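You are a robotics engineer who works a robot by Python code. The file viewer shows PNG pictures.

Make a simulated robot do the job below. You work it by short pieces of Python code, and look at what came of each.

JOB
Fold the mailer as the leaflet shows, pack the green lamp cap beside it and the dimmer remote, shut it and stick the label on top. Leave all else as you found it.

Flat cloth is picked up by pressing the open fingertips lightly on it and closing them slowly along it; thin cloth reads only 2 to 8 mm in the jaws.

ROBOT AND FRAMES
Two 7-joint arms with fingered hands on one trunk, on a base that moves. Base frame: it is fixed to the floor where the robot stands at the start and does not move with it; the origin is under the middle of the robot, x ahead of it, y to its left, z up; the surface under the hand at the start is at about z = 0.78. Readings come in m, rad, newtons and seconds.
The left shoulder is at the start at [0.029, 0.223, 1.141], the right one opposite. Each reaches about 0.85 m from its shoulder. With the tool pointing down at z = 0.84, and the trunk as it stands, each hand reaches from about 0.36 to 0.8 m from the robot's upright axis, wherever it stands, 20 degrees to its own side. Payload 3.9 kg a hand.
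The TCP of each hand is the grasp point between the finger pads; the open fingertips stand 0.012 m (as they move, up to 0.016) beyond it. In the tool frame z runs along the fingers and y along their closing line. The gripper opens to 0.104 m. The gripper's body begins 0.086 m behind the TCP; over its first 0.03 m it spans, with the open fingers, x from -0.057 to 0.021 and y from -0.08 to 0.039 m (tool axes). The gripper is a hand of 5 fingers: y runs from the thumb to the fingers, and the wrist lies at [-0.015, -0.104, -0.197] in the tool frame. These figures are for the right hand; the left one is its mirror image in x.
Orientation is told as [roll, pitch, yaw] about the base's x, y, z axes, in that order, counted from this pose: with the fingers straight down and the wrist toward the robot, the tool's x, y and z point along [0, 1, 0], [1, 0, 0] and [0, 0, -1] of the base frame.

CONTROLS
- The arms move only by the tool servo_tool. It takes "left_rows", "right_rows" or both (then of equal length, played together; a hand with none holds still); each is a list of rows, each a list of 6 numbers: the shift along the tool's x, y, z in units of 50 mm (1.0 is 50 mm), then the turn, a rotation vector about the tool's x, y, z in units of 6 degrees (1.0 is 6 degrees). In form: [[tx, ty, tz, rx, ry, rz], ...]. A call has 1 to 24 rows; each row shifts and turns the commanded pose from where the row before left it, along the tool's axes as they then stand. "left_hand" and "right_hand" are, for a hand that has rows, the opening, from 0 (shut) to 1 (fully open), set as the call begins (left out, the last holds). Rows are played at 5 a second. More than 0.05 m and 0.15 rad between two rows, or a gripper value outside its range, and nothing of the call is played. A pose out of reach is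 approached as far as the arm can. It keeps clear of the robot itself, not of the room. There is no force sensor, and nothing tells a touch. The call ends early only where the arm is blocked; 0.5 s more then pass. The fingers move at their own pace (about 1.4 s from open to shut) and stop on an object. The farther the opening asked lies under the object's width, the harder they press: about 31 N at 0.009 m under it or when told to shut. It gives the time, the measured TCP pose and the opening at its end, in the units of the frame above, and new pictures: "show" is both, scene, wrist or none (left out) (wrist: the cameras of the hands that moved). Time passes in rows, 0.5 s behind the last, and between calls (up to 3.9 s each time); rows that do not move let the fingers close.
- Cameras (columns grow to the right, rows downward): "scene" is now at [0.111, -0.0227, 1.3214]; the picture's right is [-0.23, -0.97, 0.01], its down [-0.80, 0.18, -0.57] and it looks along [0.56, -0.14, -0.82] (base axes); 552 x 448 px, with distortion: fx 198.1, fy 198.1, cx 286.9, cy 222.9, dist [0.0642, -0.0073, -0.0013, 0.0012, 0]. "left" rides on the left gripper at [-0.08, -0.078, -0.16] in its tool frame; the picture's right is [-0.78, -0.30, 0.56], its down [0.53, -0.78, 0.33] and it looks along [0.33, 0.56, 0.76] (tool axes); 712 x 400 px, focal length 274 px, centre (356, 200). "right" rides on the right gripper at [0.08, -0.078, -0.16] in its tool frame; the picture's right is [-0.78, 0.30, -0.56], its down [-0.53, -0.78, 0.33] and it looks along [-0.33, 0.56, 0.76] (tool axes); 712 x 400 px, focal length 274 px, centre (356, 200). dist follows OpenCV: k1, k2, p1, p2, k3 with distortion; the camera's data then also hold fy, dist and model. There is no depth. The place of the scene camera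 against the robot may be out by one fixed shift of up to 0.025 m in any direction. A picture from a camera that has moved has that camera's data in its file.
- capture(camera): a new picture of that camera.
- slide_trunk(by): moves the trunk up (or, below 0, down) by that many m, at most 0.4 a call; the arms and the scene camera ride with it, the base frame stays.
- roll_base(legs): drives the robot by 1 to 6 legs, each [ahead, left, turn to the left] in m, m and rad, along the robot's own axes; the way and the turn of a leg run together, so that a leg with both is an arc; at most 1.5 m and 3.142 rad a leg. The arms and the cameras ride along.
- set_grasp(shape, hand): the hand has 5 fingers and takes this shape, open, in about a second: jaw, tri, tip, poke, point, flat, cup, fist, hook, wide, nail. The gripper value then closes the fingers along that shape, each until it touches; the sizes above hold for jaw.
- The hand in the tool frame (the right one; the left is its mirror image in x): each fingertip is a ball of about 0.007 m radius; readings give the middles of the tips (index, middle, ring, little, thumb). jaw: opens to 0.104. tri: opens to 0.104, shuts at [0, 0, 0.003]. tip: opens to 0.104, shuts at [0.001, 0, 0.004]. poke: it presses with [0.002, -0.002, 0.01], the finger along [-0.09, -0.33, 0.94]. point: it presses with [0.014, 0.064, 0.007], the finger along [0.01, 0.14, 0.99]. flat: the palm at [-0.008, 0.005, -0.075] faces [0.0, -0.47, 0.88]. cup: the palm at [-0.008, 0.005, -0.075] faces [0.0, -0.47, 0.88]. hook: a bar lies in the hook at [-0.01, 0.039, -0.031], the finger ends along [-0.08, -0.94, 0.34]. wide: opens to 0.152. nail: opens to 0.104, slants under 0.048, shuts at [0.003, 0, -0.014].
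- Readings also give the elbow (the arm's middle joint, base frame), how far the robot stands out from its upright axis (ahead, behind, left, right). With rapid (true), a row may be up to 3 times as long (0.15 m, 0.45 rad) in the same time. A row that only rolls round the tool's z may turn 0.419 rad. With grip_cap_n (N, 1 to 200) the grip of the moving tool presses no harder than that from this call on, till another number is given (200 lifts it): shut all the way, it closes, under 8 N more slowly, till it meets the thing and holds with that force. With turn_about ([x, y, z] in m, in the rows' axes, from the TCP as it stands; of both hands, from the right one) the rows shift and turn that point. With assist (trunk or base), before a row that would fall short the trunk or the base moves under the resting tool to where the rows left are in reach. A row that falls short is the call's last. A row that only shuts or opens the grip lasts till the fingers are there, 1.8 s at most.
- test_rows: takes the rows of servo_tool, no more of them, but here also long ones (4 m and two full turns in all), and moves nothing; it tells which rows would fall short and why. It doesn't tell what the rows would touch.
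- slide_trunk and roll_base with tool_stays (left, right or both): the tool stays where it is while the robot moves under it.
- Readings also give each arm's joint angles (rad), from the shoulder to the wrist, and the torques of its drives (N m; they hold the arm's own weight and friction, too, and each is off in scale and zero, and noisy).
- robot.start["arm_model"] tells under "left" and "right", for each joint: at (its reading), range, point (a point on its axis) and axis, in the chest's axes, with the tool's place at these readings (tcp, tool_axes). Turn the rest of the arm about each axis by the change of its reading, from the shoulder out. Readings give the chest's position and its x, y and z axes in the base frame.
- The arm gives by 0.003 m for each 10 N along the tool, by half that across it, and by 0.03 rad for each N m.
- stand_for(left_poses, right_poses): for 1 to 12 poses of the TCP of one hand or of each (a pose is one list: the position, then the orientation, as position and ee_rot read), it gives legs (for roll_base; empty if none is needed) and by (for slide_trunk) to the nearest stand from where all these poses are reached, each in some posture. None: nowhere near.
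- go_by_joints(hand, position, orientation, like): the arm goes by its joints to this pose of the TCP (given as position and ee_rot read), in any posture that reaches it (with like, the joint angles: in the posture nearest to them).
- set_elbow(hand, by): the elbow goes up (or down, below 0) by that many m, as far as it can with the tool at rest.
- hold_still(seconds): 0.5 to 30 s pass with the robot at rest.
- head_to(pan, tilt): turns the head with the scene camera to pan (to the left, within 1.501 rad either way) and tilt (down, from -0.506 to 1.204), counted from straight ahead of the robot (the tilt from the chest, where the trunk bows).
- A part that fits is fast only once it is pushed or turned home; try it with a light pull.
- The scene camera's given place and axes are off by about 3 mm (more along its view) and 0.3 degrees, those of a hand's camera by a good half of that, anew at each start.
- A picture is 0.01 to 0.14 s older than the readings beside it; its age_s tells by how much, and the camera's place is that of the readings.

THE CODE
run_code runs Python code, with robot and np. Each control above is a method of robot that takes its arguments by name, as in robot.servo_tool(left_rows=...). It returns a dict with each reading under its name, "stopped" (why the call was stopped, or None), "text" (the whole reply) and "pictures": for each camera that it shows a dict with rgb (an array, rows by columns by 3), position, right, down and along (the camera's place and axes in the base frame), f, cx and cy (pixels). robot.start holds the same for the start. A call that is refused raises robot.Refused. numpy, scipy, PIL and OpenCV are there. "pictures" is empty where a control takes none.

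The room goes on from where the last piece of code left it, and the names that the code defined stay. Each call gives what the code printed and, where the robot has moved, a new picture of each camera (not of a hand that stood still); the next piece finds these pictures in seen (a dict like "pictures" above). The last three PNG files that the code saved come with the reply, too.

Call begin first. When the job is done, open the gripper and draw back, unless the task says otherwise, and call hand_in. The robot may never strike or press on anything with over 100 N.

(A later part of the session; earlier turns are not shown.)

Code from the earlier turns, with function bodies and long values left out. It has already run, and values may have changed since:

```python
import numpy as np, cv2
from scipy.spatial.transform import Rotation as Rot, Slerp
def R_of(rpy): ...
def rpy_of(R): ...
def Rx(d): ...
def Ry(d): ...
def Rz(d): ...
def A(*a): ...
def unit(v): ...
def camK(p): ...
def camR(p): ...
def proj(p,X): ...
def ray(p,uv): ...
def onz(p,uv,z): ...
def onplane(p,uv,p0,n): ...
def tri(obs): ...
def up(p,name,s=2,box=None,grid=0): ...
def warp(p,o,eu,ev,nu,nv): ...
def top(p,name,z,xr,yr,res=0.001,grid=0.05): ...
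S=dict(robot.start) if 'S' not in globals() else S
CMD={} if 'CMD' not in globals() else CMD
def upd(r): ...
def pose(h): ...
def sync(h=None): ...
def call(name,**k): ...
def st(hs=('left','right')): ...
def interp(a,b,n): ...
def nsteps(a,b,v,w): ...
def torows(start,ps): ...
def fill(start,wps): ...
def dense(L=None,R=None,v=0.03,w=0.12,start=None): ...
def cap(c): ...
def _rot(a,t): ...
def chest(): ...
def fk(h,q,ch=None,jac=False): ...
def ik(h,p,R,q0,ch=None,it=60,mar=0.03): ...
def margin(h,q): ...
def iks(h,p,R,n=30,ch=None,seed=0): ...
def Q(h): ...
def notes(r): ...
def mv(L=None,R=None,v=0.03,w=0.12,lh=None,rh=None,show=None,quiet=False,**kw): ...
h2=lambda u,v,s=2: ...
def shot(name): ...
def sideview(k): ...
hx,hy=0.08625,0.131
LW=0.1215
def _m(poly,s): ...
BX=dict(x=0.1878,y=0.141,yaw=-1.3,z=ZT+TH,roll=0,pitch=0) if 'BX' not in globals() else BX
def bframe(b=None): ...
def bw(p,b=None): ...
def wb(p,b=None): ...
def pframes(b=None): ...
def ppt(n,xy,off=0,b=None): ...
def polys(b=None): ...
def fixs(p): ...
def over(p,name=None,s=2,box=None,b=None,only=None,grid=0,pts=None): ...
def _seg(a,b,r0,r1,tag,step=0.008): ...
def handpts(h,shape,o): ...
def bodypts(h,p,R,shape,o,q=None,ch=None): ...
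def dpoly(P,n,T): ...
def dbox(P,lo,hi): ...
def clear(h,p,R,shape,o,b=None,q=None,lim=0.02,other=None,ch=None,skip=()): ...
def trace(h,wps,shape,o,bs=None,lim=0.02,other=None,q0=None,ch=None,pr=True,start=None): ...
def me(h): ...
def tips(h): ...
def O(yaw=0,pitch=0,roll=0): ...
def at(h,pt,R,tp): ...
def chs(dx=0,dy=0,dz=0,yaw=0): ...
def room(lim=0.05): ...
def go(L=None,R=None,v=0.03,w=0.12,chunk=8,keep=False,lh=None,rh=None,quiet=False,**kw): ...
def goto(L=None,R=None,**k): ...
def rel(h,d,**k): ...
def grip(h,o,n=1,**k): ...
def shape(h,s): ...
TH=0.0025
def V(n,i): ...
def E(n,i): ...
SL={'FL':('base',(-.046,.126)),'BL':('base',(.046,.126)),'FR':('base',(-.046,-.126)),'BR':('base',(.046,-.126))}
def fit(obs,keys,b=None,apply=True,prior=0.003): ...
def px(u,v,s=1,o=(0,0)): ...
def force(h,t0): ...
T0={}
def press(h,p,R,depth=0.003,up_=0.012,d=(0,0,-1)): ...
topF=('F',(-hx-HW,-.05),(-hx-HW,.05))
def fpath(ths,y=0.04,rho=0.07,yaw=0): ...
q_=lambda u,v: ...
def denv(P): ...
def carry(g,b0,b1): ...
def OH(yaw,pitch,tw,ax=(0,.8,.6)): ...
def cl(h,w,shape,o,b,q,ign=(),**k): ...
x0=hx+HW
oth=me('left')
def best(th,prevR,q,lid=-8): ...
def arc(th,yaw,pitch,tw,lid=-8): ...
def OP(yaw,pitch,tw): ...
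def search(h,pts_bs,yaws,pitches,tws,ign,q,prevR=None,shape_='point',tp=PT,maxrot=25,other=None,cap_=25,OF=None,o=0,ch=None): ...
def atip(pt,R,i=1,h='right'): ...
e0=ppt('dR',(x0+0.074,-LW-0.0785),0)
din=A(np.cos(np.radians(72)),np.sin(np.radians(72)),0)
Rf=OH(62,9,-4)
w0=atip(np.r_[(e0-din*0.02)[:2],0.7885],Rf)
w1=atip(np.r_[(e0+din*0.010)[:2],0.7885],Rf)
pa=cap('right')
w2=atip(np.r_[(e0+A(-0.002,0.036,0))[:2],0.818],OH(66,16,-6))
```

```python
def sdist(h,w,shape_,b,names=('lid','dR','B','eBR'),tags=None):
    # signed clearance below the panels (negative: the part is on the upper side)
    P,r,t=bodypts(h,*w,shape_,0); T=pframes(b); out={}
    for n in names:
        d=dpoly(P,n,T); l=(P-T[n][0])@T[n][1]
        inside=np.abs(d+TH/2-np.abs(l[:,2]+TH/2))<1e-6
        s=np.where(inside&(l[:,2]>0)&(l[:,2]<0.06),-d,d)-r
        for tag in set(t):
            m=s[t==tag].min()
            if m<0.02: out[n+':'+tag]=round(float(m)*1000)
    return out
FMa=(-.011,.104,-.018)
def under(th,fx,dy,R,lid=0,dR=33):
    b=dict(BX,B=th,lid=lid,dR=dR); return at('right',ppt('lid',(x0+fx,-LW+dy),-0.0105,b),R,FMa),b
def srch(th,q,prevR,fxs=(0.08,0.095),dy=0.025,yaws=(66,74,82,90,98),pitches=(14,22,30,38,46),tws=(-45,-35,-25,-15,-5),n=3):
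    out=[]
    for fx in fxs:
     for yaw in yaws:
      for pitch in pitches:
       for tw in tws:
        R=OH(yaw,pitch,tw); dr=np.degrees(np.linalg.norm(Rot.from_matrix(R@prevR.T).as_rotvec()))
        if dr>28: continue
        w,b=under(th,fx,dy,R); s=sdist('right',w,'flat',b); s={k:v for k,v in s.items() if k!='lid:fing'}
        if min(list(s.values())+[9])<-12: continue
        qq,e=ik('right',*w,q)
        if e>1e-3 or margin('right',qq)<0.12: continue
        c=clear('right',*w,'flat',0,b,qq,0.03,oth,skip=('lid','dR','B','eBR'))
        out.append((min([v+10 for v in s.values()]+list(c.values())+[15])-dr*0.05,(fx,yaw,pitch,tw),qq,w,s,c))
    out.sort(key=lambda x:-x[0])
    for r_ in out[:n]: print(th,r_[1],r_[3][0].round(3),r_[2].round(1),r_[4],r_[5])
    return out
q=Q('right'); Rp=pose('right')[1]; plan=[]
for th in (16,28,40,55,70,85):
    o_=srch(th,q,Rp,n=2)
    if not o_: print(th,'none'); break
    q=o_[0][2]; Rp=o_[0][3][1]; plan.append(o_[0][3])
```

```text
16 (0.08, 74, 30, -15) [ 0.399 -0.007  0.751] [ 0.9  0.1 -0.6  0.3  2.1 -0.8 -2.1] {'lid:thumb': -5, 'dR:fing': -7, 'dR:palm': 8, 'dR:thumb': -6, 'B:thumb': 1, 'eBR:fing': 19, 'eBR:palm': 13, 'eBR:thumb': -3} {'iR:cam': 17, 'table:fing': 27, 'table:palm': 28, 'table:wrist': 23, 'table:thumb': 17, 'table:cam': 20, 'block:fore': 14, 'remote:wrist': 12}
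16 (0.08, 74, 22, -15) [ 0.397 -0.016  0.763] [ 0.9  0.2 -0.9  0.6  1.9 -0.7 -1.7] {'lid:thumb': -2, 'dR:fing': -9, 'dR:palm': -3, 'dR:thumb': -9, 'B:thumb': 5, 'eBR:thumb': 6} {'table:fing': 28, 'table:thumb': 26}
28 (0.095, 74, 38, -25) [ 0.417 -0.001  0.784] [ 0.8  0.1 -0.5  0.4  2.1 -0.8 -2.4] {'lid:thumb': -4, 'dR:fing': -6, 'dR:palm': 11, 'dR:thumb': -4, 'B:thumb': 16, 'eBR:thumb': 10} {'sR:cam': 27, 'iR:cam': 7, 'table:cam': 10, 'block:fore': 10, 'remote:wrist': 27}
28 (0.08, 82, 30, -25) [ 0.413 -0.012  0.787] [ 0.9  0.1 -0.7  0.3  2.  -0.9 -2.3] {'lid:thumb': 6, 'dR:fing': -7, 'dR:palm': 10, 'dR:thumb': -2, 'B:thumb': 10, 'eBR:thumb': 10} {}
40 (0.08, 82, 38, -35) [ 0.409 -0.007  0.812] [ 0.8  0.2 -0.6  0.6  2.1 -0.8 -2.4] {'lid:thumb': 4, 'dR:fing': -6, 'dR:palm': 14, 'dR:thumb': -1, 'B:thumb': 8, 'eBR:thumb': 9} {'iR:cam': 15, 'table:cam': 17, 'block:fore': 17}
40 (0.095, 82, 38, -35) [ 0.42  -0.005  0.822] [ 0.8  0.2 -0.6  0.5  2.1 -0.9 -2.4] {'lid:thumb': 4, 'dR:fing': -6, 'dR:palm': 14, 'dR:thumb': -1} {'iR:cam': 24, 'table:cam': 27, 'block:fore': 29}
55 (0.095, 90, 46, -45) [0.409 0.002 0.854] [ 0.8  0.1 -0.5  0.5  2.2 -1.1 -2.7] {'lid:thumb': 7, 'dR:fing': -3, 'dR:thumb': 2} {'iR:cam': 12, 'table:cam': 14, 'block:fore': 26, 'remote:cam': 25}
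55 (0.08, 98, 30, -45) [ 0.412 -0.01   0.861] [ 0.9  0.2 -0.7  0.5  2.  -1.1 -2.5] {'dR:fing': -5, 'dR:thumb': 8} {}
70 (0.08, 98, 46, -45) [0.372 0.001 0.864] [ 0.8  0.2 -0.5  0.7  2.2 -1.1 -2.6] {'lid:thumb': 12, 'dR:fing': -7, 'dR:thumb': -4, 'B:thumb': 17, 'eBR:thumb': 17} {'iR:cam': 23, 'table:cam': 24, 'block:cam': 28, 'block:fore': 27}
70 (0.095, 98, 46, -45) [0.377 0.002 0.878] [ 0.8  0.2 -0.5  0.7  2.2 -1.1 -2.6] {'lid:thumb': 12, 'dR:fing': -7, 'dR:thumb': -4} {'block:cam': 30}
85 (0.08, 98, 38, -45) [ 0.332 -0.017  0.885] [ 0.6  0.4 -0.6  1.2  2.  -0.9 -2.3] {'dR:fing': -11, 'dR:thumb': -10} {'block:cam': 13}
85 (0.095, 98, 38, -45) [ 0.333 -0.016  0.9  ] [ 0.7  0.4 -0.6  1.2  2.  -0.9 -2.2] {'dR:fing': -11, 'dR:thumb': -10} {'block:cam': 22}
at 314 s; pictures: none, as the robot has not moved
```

```python
r=call('roll_base',legs=[[0.035,-0.005,0.0]],tool_stays='both'); print(notes(r)); st(); print(CMD['left'][0]-pose('left')[0],CMD['right'][0]-pose('right')[0]); print(tips('left')[:,2],S['left_joint torques'],T0['left'])
oth=me('left')
WB=[under(16,.09,.02,OH(76,22,-20)),under(28,.085,.025,OH(82,30,-27)),under(40,.08,.025,OH(88,33,-37)),under(55,.07,.025,OH(97,35,-45)),under(70,.06,.025,OH(108,38,-48)),under(85,.05,.025,OH(120,38,-50)),under(100,.04,.025,OH(130,35,-50))]
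q=Q('right')
for w,b in WB:
    q,e=ik('right',*w,q); print(b['B'],w[0].round(3),'e %.3f'%e,q.round(1),sdist('right',w,'flat',b),clear('right',*w,'flat',0,b,q,0.035,oth,skip=('lid','dR','B','eBR')),{k:v for k,v in clear('left',*pose('left'),'jaw',0.4,b).items() if k[0] in 'Bl'})
```

```text
[]
left p [0.1692 0.048  0.7944] rpy [ 0.  -0.1  2.8] w 0.0424 jaw q [ 0.35  0.39 -0.9   1.94  0.07 -1.35  0.77] elb [-0.165  0.252  0.936]
right p [ 0.3875 -0.0772  0.7718] rpy [ -5.8 -15.5  70.2] w 0.0 flat q [ 0.81  0.56 -1.12  1.15  1.58 -0.48 -0.87] elb [ 0.113 -0.414  1.026]
t 316.1 base [-0.2015, -0.1034, 0.262] chest [-0.2267, -0.1123, 1.2219]
[ 0.0008  0.0002 -0.0109] [-0.0004  0.0004  0.0021]
[0.7901 0.7915 0.793  0.8056 0.7918] [3.32, 0.44, 0.02, 0.33, 0.43, 0.33, -0.09] [10.5  -0.49  4.12  5.93 -0.58  0.77 -0.1 ]
16 [ 0.417 -0.02   0.767] e 0.000 [ 0.8  0.3 -0.9  0.8  1.9 -0.6 -1.7] {'lid:fing': -8, 'lid:thumb': 5, 'dR:fing': -9, 'dR:palm': 2, 'dR:thumb': -3, 'B:thumb': 15, 'eBR:thumb': 17} {'table:fing': 29, 'table:thumb': 25} {}
28 [ 0.42  -0.011  0.79 ] e 0.000 [ 0.8  0.3 -0.8  0.8  2.  -0.7 -2.1] {'lid:fing': -7, 'lid:thumb': 6, 'dR:fing': -7, 'dR:palm': 10, 'dR:thumb': 0, 'B:thumb': 15, 'eBR:thumb': 15} {'iR:cam': 33, 'block:fore': 31} {}
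40 [ 0.419 -0.01   0.82 ] e 0.000 [ 0.7  0.3 -0.7  0.8  2.  -0.8 -2.3] {'lid:fing': -5, 'lid:thumb': 13, 'dR:fing': -5, 'dR:palm': 17, 'dR:thumb': 4, 'B:thumb': 17, 'eBR:thumb': 15} {'iR:cam': 33} {}
55 [ 0.404 -0.007  0.846] e 0.000 [ 0.8  0.3 -0.7  0.8  2.1 -1.  -2.4] {'lid:fing': -4, 'lid:thumb': 19, 'dR:fing': -4, 'dR:thumb': 8, 'B:thumb': 18, 'eBR:thumb': 12} {'block:cam': 31} {}
70 [0.38  0.002 0.857] e 0.000 [ 0.8  0.3 -0.7  0.7  2.1 -1.2 -2.6] {'lid:fing': -7, 'dR:fing': -4, 'dR:thumb': 10, 'B:thumb': 17, 'eBR:thumb': 6} {'table:cam': 35, 'block:cam': 34, 'remote:cam': 31} {}
85 [0.354 0.011 0.86 ] e 0.000 [ 0.9  0.2 -0.7  0.5  2.1 -1.4 -2.7] {'lid:fing': -8, 'dR:fing': -4, 'dR:thumb': 13, 'B:thumb': 18, 'eBR:thumb': 0} {'table:cam': 33, 'remote:cam': 28} {}
100 [0.327 0.017 0.855] e 0.000 [ 1.   0.1 -0.8  0.4  2.1 -1.6 -2.8] {'lid:fing': -8, 'dR:fing': -5, 'dR:thumb': 17, 'B:fing': 15, 'eBR:fing': 17, 'eBR:thumb': -4} {'remote:cam': 30, 'other:fing': 33} {'B:fing': 16}
at 316 s; pictures: scene, right
```

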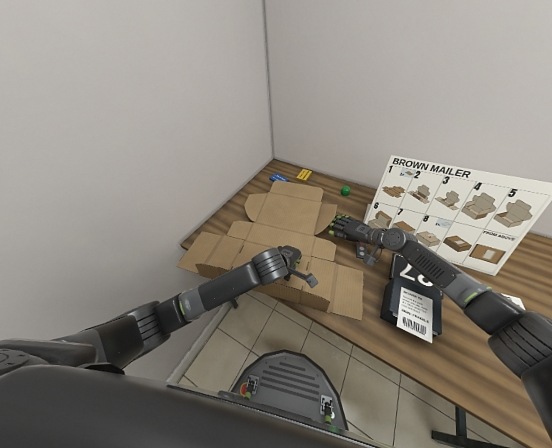

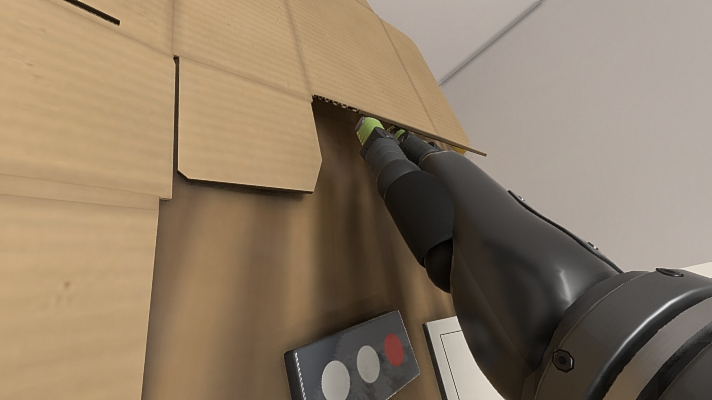

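```python
go(R=[WB[0][0]],v=0.005,w=0.03,chunk=24); print(tips('right'))
up(cap('right'),'a.png',2,(150,0,600,300))
go(R=[WB[1][0]],v=0.006,w=0.04,chunk=24,keep=True); print(tips('right')[:2])
over(cap('scene'),'c.png',4,(170,130,420,330),b=WB[1][1]); cap('left');
```

```text
right at [ 0.4169 -0.0211  0.7689] err [ 0.1 -0.6  1.9] [-0.2  0.5  0.1] w 0.0 elb [ 0.12 -0.34  1.01] 
[[0.4018 0.0618 0.8146]
 [0.4223 0.0709 0.8261]
 [0.4412 0.0598 0.8325]
 [0.4575 0.0322 0.8442]
 [0.3644 0.0225 0.8162]]
right at [ 0.4209 -0.0103  0.7894] err [ 1.2  1.  -1.1] [ 0.   0.1 -0.2] w 0.0 elb [ 0.11 -0.33  1.  ] 
[[0.3887 0.0633 0.8416]
 [0.4076 0.0745 0.8554]]
at 321 s; pictures: scene, right, a.png, c.png
```

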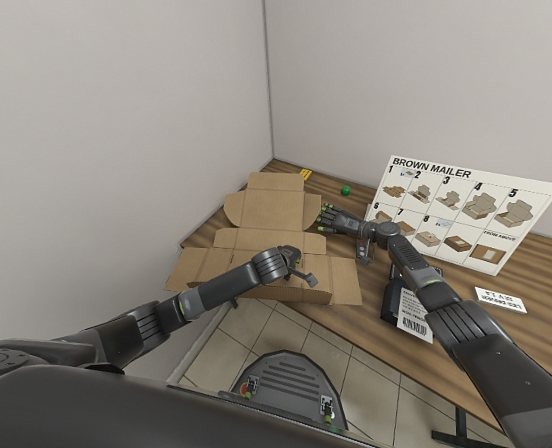

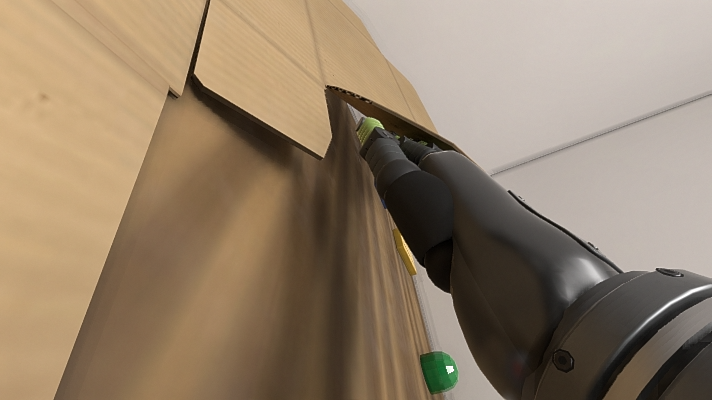

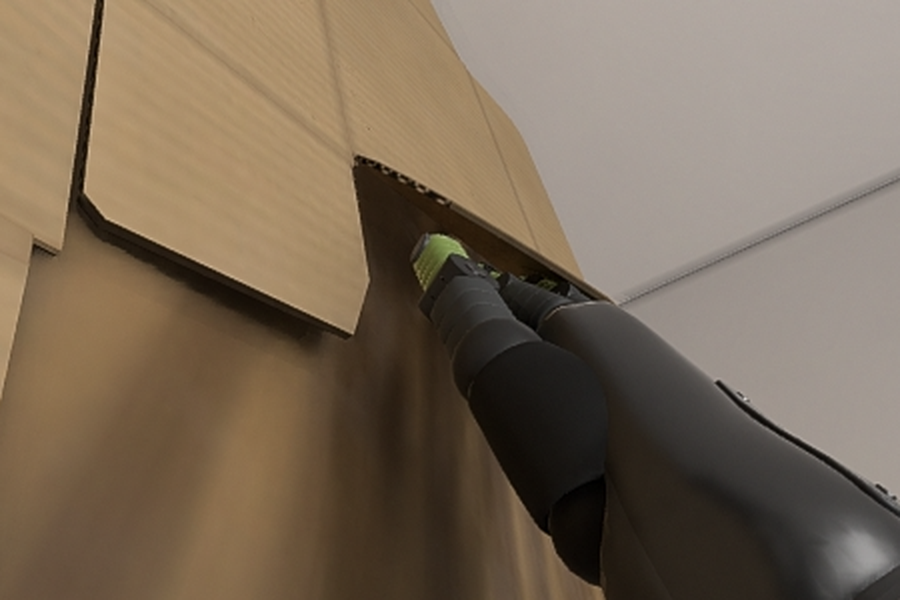

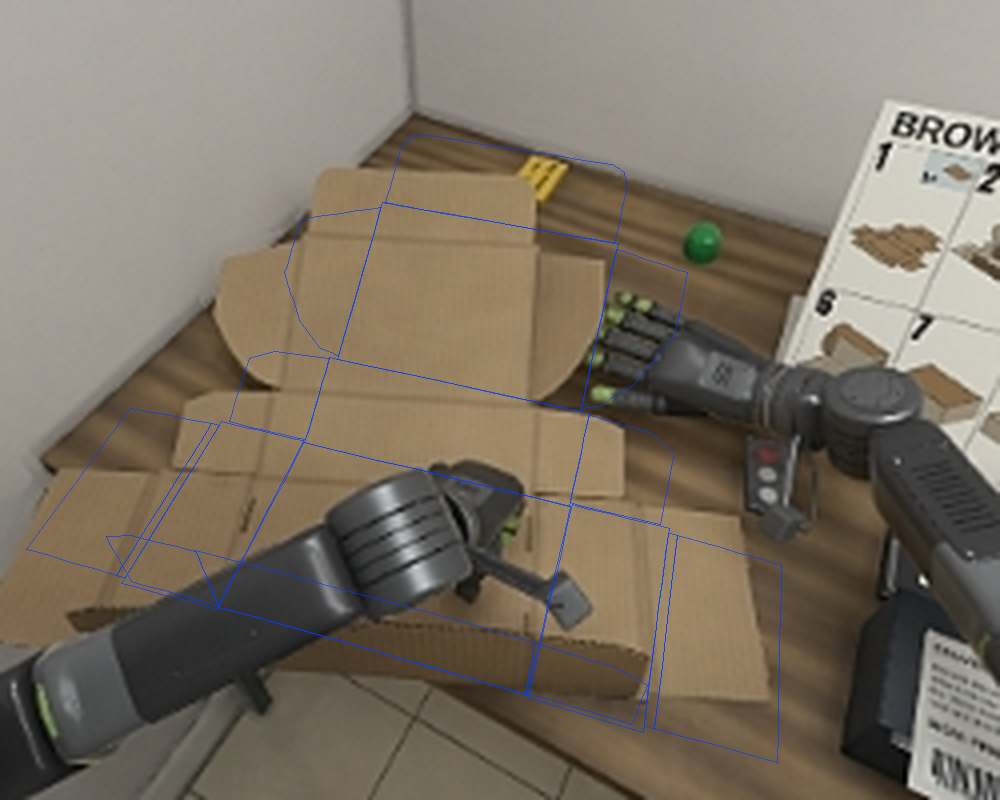

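```python
ps=cap('scene'); pr=cap('right'); pl=cap('left')
up(pl,'b.png',2,(100,0,712,400)); up(pr,'a.png',2,(100,0,560,250))
```

```text
at 321 s; pictures: b.png, a.png
```

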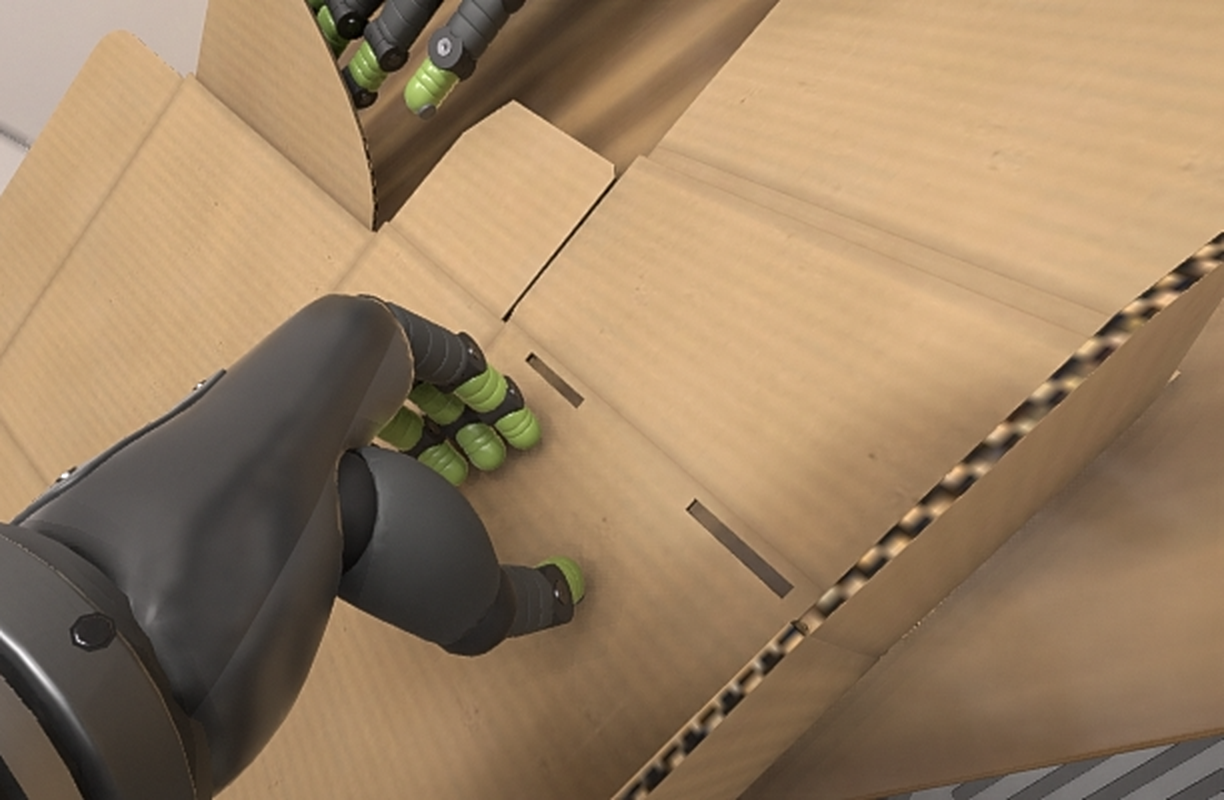

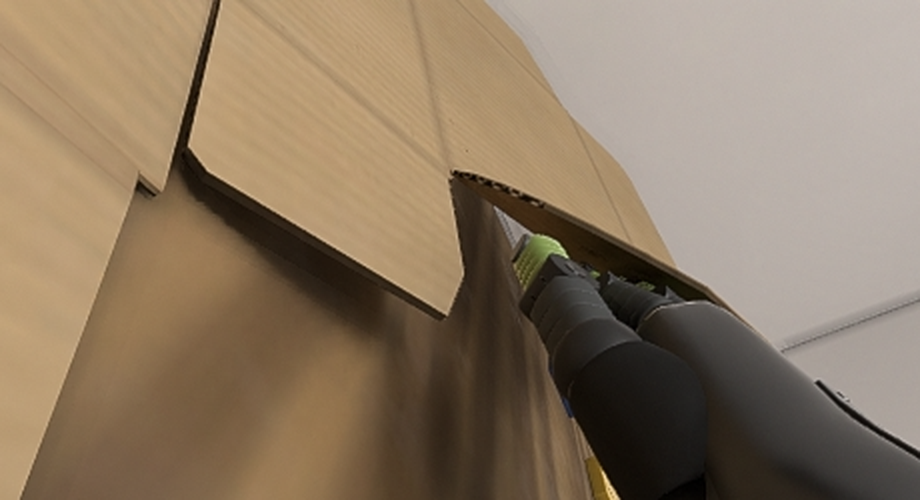

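```python
ol=(100,0); o=(170,130)
fit([(pl,SL['BR'],px(555,381,2,ol)),(pl,SL['FR'],px(740,548,2,ol)),(pl,V('eBR',2),px(514,100,2,ol)),(pl,V('dR',0),px(375,230,2,ol)),(pl,V('lid',1),px(189,74,2,ol)),(pl,topF,px(1040,400,2,ol)),(pl,E('dR',2),px(325,45,2,ol)),
(pr,V('dR',0),px(452,173,2,ol)),(pr,V('eBR',2),px(442,318,2,ol)),(ps,V('dR',4),px(604,261,4,o)),(ps,V('dL',4),px(224,261,4,o)),(ps,V('lid',1),px(538,243,4,o)),(ps,V('iR',1),px(768,700,4,o)),(ps,V('iL',2),px(58,469,4,o)),(ps,V('tuck',2),px(530,181,4,o))],['x','y','yaw','B','lid','dR','F','tuck'],dict(BX,yaw=22,B=15,dR=35))
t,Rf=pframes()['dR']; print((tips('right')-t)@Rf-A(x0,-LW,0)); P=polys(); print(P['dL'][3:5],P['iL'],P['base'],P['tuck'][[2,5]],sep='\n'); print(S['right_fingertips'])
```

```text
fit {'x': 0.1284, 'y': 0.1281, 'yaw': 22.2, 'B': 18.2, 'lid': 6.4, 'dR': 37.6, 'F': 93.6, 'tuck': -8.3} res px [0.5 0.5 3.1 2.1 0.3 0.  0.1 0.7 0.9 1.7 1.1 0.6 1.9 0.7 1. ]
[[ 0.0558 -0.0346 -0.0155]
 [ 0.0814 -0.0341 -0.0108]
 [ 0.0964 -0.0489 -0.0183]
 [ 0.1068 -0.0785 -0.0317]
 [ 0.0107 -0.0626 -0.0239]]
[[0.2731 0.4048 0.842 ]
 [0.3236 0.4254 0.8669]]
[[-0.0344  0.3068  0.783 ]
 [-0.0655  0.3881  0.783 ]
 [ 0.0831  0.4488  0.783 ]
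 [ 0.1197  0.3697  0.783 ]]
[[ 0.098  -0.0258  0.783 ]
 [ 0.2578  0.0394  0.783 ]
 [ 0.1588  0.282   0.783 ]
 [-0.001   0.2168  0.783 ]]
[[0.5373 0.174  0.9021]
 [0.4527 0.3814 0.9021]]
[[0.0107, 0.0928, -0.0212], [-0.0115, 0.106, -0.0187], [-0.032, 0.0981, -0.0229], [-0.0549, 0.0765, -0.036], [0.04, 0.0557, -0.0469]]
at 321 s; pictures: none, as the robot has not moved
```

```python
def under(th,fx,dy,R,lid=8,dR=40,b0=None):
    b=dict(b0 or BX,B=th,lid=lid,dR=dR,tuck=0); return at('right',ppt('dR',(x0+fx,-LW+dy),-0.0105,b),R,FMa),b
def srch(th,q,prevR,fxs=(0.08,),dy=-0.032,yaws=(82,90,98,106,114,122),pitches=(14,22,30,38,46),tws=(-65,-55,-45,-35,-25),n=3):
    out=[]
    for fx in fxs:
     for yaw in yaws:
      for pitch in pitches:
       for tw in tws:
        R=OH(yaw,pitch,tw); dr=np.degrees(np.linalg.norm(Rot.from_matrix(R@prevR.T).as_rotvec()))
        if dr>22: continue
        w,b=under(th,fx,dy,R); s=sdist('right',w,'flat',b)
        if min(list(s.values())+[9])<-12: continue
        qq,e=ik('right',*w,q)
        if e>1e-3 or margin('right',qq)<0.15: continue
        c=clear('right',*w,'flat',0,b,qq,0.03,oth,skip=('lid','dR','B','eBR'))
        out.append((min([v+(20 if k=='dR:fing' else 10) for k,v in s.items()]+list(c.values())+[20])-dr*0.05,(fx,yaw,pitch,tw),qq,w,s,c,b))
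    out.sort(key=lambda x:-x[0])
    for r_ in out[:n]: print(th,r_[1],r_[3][0].round(3),r_[2].round(1),r_[4],r_[5])
    return out
q=Q('right'); Rp=pose('right')[1]; plan=[]
for th in (30,45,60,75,90,102):
    o_=srch(th,q,Rp,n=1)
    if not o_: print(th,'none'); break
    q=o_[0][2]; Rp=o_[0][3][1]; plan.append((o_[0][3],o_[0][6]))
    print('   left',{k:v for k,v in clear('left',*pose('left'),'jaw',0.4,o_[0][6],lim=0.03).items() if k[0] in 'Blde' and k[:2]!='ba'})
```

```text
30 (0.08, 82, 30, -35) [ 0.411 -0.015  0.826] [ 0.7  0.4 -0.8  1.1  1.9 -0.6 -2. ] {'dR:fing': -2, 'dR:thumb': 19} {}
   left {}
45 (0.08, 90, 30, -45) [ 0.405 -0.022  0.863] [ 0.7  0.4 -0.7  1.1  1.9 -0.7 -2.1] {'dR:fing': -2} {'block:cam': 26}
   left {}
60 (0.08, 90, 22, -55) [ 0.38  -0.041  0.905] [ 0.7  0.6 -0.9  1.5  1.7 -0.6 -1.9] {'dR:fing': -2} {}
   left {}
75 (0.08, 90, 22, -65) [ 0.349 -0.054  0.926] [ 0.7  0.7 -0.9  1.7  1.6 -0.5 -1.9] {'dR:fing': -2} {}
   left {'B:fing': 27}
90 (0.08, 98, 14, -65) [ 0.32  -0.063  0.937] [ 0.7  0.8 -0.9  1.8  1.6 -0.7 -1.9] {'dR:fing': -2} {}
   left {'B:fing': 15, 'B:palm': 26, 'lid:fing': 26, 'lid:palm': 26}
102 (0.08, 114, 14, -55) [ 0.3   -0.059  0.919] [ 0.8  0.7 -0.9  1.6  1.9 -1.  -2.1] {'dR:fing': -1} {}
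   left {'B:fing': 4, 'B:palm': 8, 'lid:fing': 9, 'lid:palm': 7, 'eBR:fing': 27, 'dR:fing': 27, 'dR:palm': 26}
at 321 s; pictures: none, as the robot has not moved
```

```python
go(R=[w for w,b in plan[:3]],v=0.006,w=0.04,chunk=24,keep=True); print(tips('right')[:2],force('left',T0['left']))
over(cap('scene'),'c.png',3.5,(140,90,420,340),b=plan[2][1]); over(cap('left'),'b.png',1.5,b=plan[2][1])
```

```text
right at [ 0.381  -0.0414  0.9051] err [ 0.9 -0.5  0.2] [-0.2  0.2 -0.1] w 0.0 elb [ 0.1  -0.44  1.03] 
[[0.3147 0.0265 0.9195]
 [0.3226 0.0436 0.9369]] [0.7928 0.8273 5.2373]
at 326 s; pictures: scene, right, c.png, b.png
```

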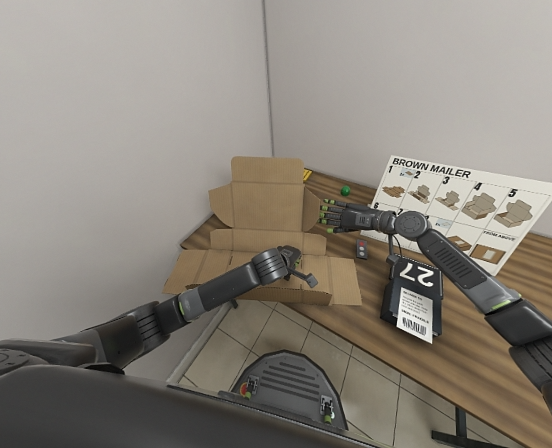

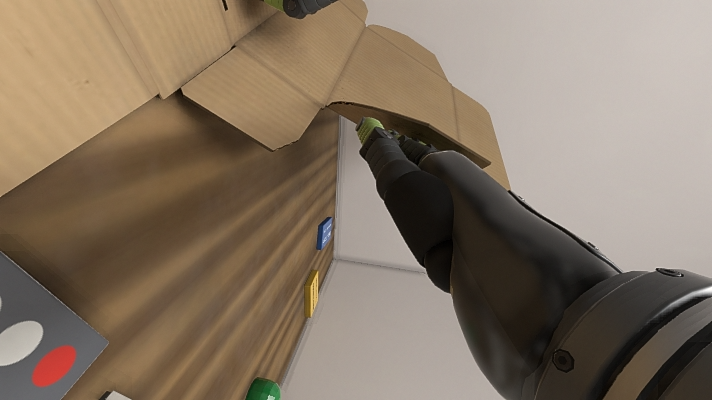

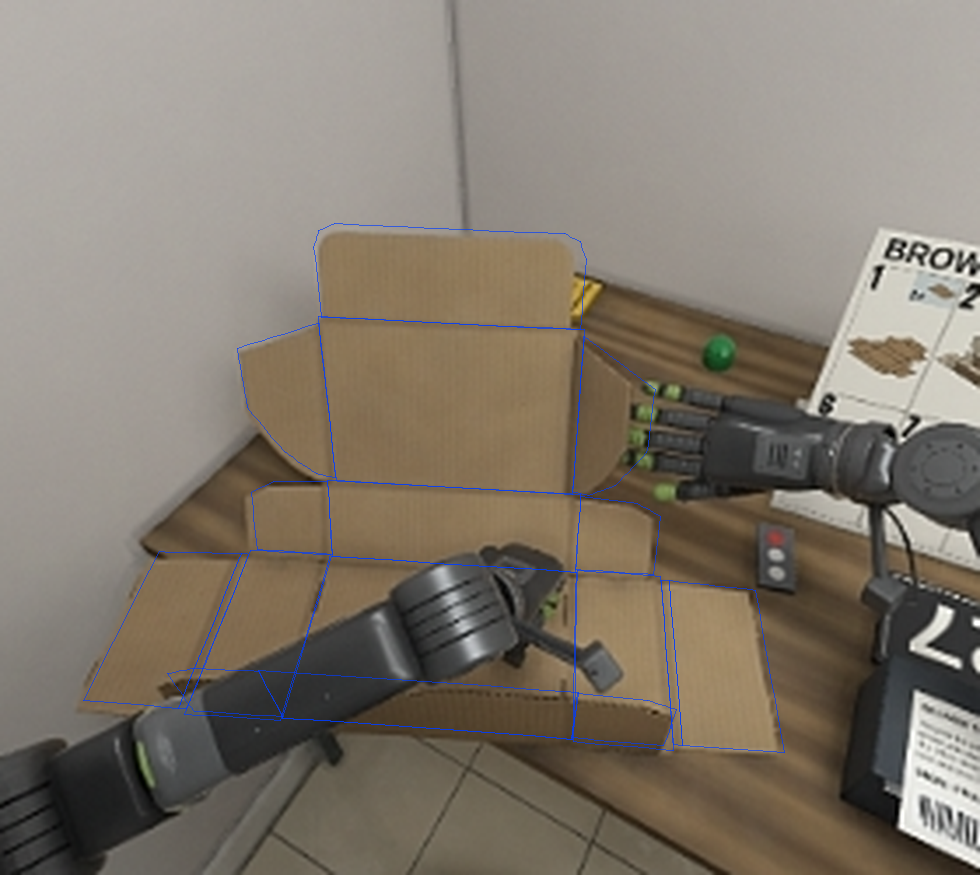

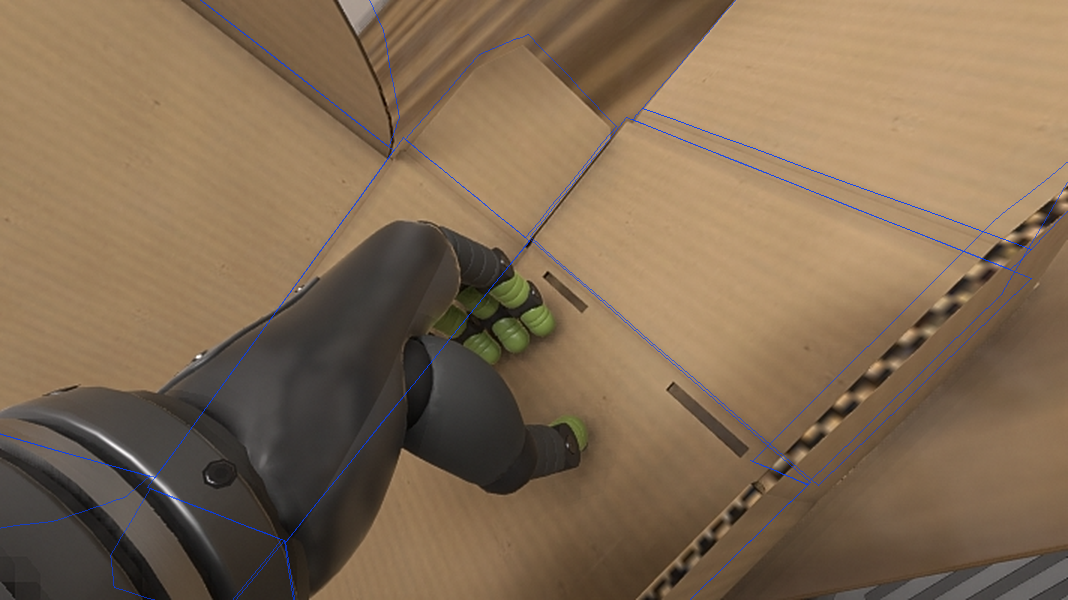

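```python
print(S['left_joint torques'])
rel('left',(0,0,-0.006),v=0.003,quiet=True); print(S['left_joint torques'],force('left',T0['left']),tips('left')[:,2])
go(R=[w for w,b in plan[3:5]],v=0.006,w=0.04,chunk=24,keep=True); print(tips('right')[:2],force('left',T0['left']))
ps=cap('scene'); over(ps,'c.png',3.5,(140,90,420,340),b=plan[4][1]); pl=cap('left'); pr=cap('right'); up(pr,'a.png',2,(100,0,600,330))
```

```text
[7.05, 0.59, 3.02, 4.93, -0.2, 0.57, -0.19]
left at [0.1709 0.0483 0.795 ] err [0.6 1.3 5.9] [-0.2 -0.1 -0.1] w 0.0403 elb [-0.16  0.25  0.93] 
[3.5, 1.0, 0.93, 0.87, 0.38, 0.02, -0.28] [-1.8791  2.2736 17.3321] [0.7912 0.7904 0.7937 0.8062 0.7913]
right at [ 0.3213 -0.0641  0.9376] err [ 1.2 -1.1  0.6] [-0.1  0.2 -0.1] w 0.0 elb [ 0.09 -0.49  1.05] 
[[ 0.242  -0.0092  0.9323]
 [ 0.2428  0.0097  0.9469]] [ 0.2658  3.3396 15.9655]
at 331 s; pictures: scene, right, c.png, a.png
```

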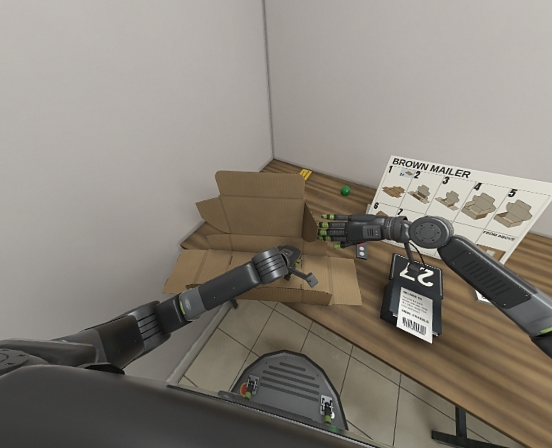

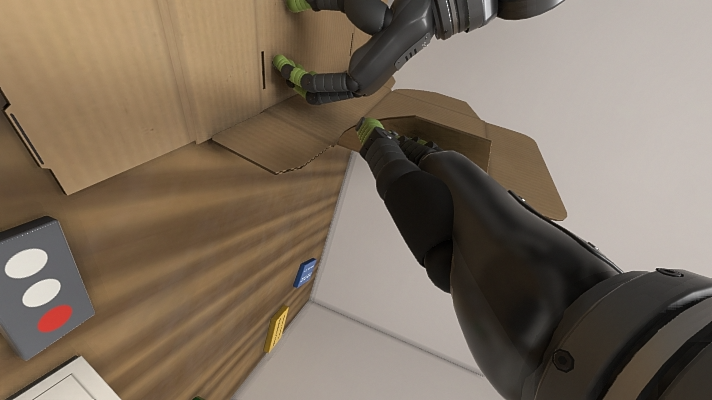

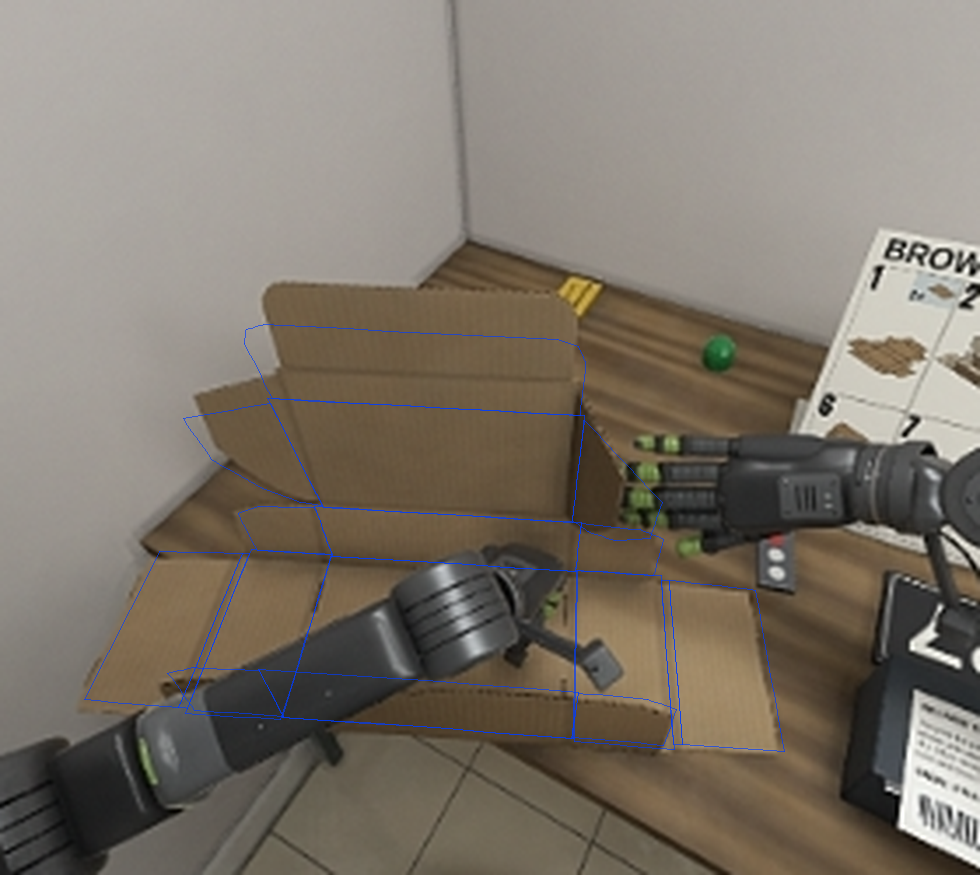

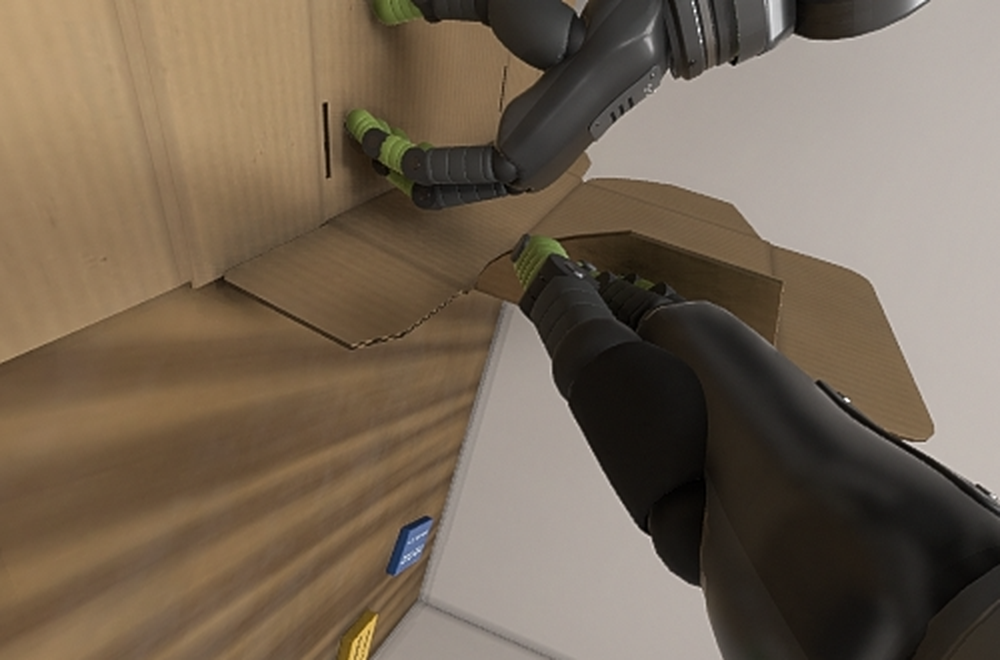

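```python
o=(140,90)
fit([(ps,V('dL',4),px(197,397,3.5,o)),(ps,V('lid',1),px(583,380,3.5,o)),(ps,V('lid',2),px(279,368,3.5,o)),(pr,V('eBR',2),px(352,347,2,ol)),(pr,V('dR',4),px(782,281,2,ol)),(pr,V('dR',3),px(632,231,2,ol)),(pr,V('dR',0),px(475,289,2,ol))],['B','lid','dR'],dict(BX,B=85,dR=55),apply=False)
call('hold_still',seconds=1)
go(R=[w for w,b in plan[3::-1]],v=0.012,w=0.08,chunk=24,keep=True)
ps=cap('scene'); over(ps,'c.png',3.5,(140,90,420,340),b=plan[0][1]); pl=cap('left'); pr=cap('right'); up(pr,'a.png',2,(100,0,600,330))
```

```text
fit {'B': 83.8, 'lid': 5.4, 'dR': 55.9} res px [1.3 0.8 0.7 1.4 3.3 1.  1.6]
right at [ 0.4111 -0.016   0.8271] err [ 0.2 -0.5  1.3] [ 0.2  0.  -0.2] w 0.0 elb [ 0.1  -0.37  0.99]
at 335 s; pictures: scene, right, c.png, a.png
```

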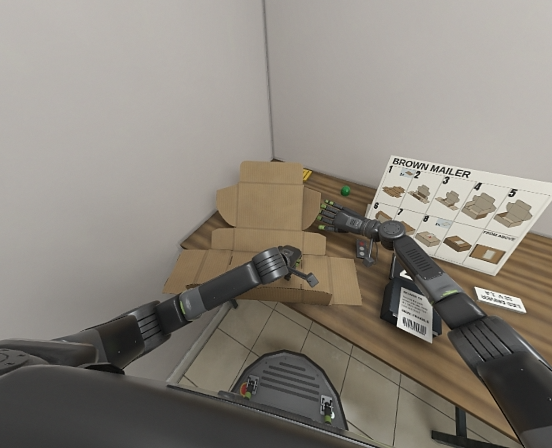

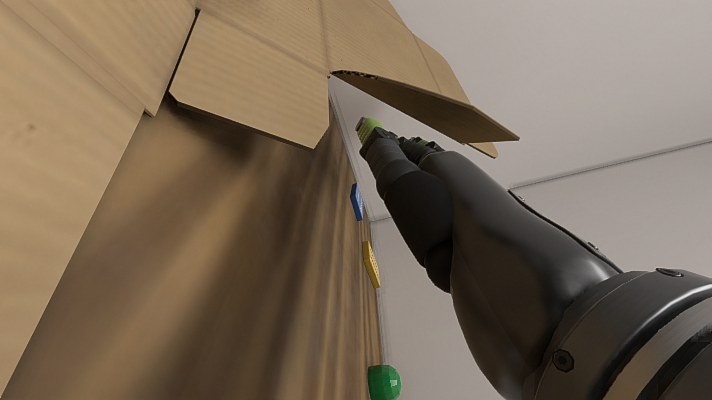

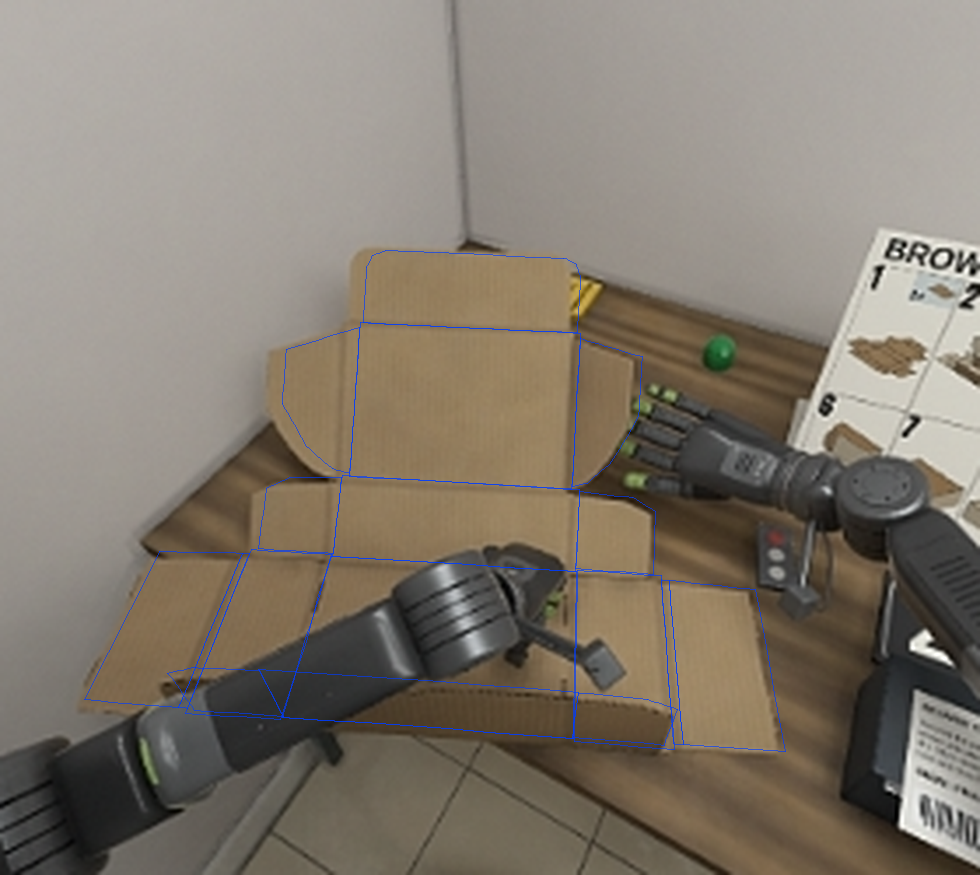

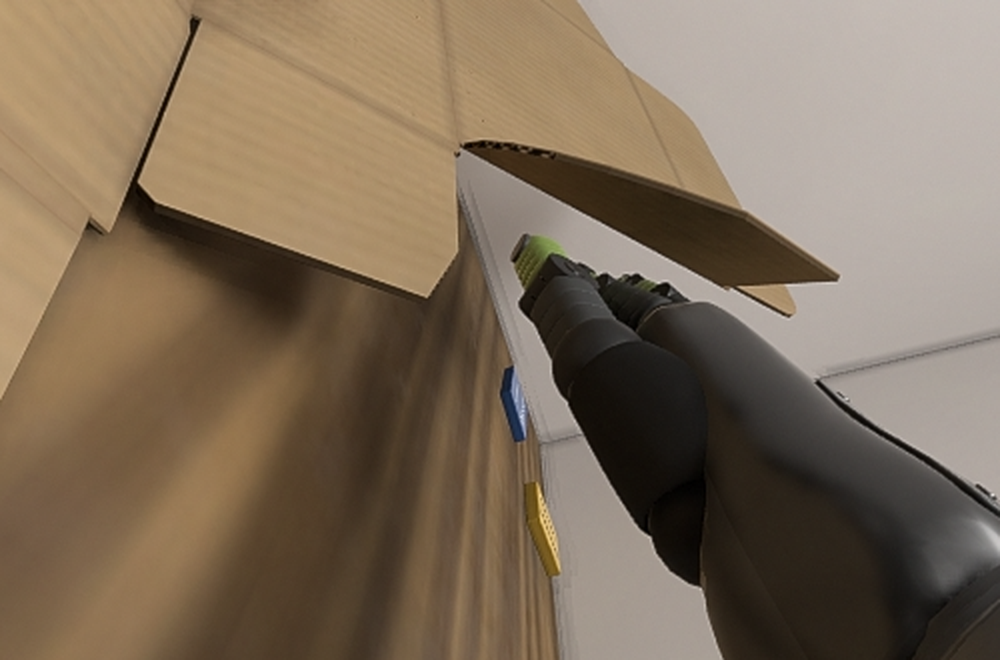

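```python
fit([(ps,V('dL',4),px(270,351,3.5,o)),(ps,V('lid',1),px(575,332,3.5,o)),(ps,V('lid',2),px(346,322,3.5,o)),(pr,V('eBR',2),px(428,297,2,ol)),(pr,V('dR',4),px(839,279,2,ol)),(pr,V('dR',3),px(744,210,2,ol)),(pr,V('dR',0),px(464,145,2,ol)),(pr,V('eBR',0),px(195,19,2,ol)),(pl,SL['BR'],px(565,292,1.5)),(pl,SL['FR'],px(707,419,1.5)),(pl,topF,px(940,310,1.5))],['x','y','yaw','B','lid','dR','F'],dict(BX,B=43,lid=-3,dR=30,tuck=0))
wp=[(CMD['right'][0]+A(-0.01,-0.05,0.02),OH(78,22,-20)),(A(0.33,-0.13,0.96),O(65,12))]
trace('right',wp,'flat',0,BX,lim=0.03)
g=(ppt('F',(-hx-0.060,-0.03),-0.001),O(BX['yaw']-8,0)); b1=dict(BX,x=0.18,y=0.115,yaw=-6); g1=carry(g,BX,b1)
pL=pose('left')
trace('left',[(pL[0]+A(0.01,0,0.02),pL[1]),(pL[0]+A(0.0,0,0.11),pL[1]),(g[0]+A(0,0,0.06),g[1]),g],'jaw',0.4,BX,lim=0.03)
trace('left',[g1],'jaw',0,[b1],lim=0.03,start=g)
```

```text
fit {'x': 0.1214, 'y': 0.1272, 'yaw': 23.1, 'B': 40.4, 'lid': -0.2, 'dR': 44.0, 'F': 93.8} res px [0.4 0.7 0.4 2.8 1.  3.4 0.8 3.4 0.8 0.9 0. ]
0 [ 0.401 -0.065  0.846] e 0.000 m 0.86 [ 0.8  0.6 -1.   1.2  1.7 -0.6 -1.4] {'eBR:thumb': 30, 'dR:fing': 23}
1 [ 0.33 -0.13  0.96] e 0.000 m 0.73 [ 1.   0.9 -1.1  1.8  1.4 -0.8 -0.2] {'dR:fing': 25}
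0 [0.181 0.047 0.815] e 0.000 m 0.57 [ 0.4  0.4 -0.9  1.9  0.1 -1.4  0.8] {'base:fing': 11, 'base:thumb': 12, 'oR:fing': 21, 'table:fing': 14, 'table:thumb': 15}
1 [0.171 0.047 0.905] e 0.000 m 0.32 [ 0.5  0.3 -0.8  2.1  0.2 -1.7  0.7] {}
2 [0.057 0.067 0.903] e 0.001 m 0.03 [ 0.3  0.4 -0.9  2.5 -0.  -1.9  1. ] {'F:thumb': 22, 'F:fing': 30}
3 [0.057 0.067 0.843] e 0.000 m 0.06 [ 0.2  0.5 -0.9  2.4 -0.1 -1.7  1. ] {'F:fing': 18, 'F:thumb': 20}
0 [0.094 0.094 0.843] e 0.000 m 0.16 [ 0.3  0.7 -0.8  2.3  0.4 -1.3  0.6] {'F:fing': -2, 'F:thumb': -1}
at 335 s; pictures: none, as the robot has not moved
```

```python
go(R=wp,v=0.02)
go(L=[(pL[0]+A(0.01,0,0.02),pL[1]),(pL[0]+A(0.0,0,0.11),pL[1])],v=0.015)
r=call('roll_base',legs=[[-0.055,0.005,0.0]]); sync(); print(notes(r)); st(); print(room(0.1))
g=(ppt('F',(-hx-0.060,-0.035),-0.001),O(BX['yaw']-8,0))
trace('left',[(g[0]+A(0,0,0.06),g[1]),g],'jaw',0.4,BX,lim=0.03)
over(cap('scene'),'c.png',3,(140,90,420,340))
```

```text
right at [ 0.3311 -0.1275  0.9597] err [ 1.1  2.5 -0.3] [-0.2 -0.1  0.5] w 0.0 elb [ 0.11 -0.51  1.12] 
left at [0.1701 0.0471 0.8979] err [-0.8  0.1 -7.3] [0.2 0.1 0.1] w 0.0423 elb [-0.12  0.25  0.95] 
[]
left p [0.1174 0.0388 0.8978] rpy [-0.1 -0.1  2.9] w 0.0423 jaw q [ 0.49  0.35 -0.83  2.14  0.2  -1.67  0.74] elb [-0.171  0.242  0.951]
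right p [ 0.2787 -0.1362  0.9582] rpy [ -0.1 -11.9  65.6] w 0.0 flat q [ 1.01  0.93 -1.09  1.78  1.37 -0.8  -0.16] elb [ 0.061 -0.518  1.118]
t 343.4 base [-0.2535, -0.1093, 0.27] chest [-0.2773, -0.121, 1.2211]
{}
0 [0.059 0.062 0.903] e 0.000 m 0.15 [ 0.4  0.4 -0.8  2.3  0.  -1.9  0.9] {'F:thumb': 18, 'F:fing': 30}
1 [0.059 0.062 0.843] e 0.000 m 0.21 [ 0.3  0.4 -0.9  2.2 -0.  -1.6  1. ] {'F:fing': 18, 'F:thumb': 20}
at 343 s; pictures: scene, right, left, c.png
```

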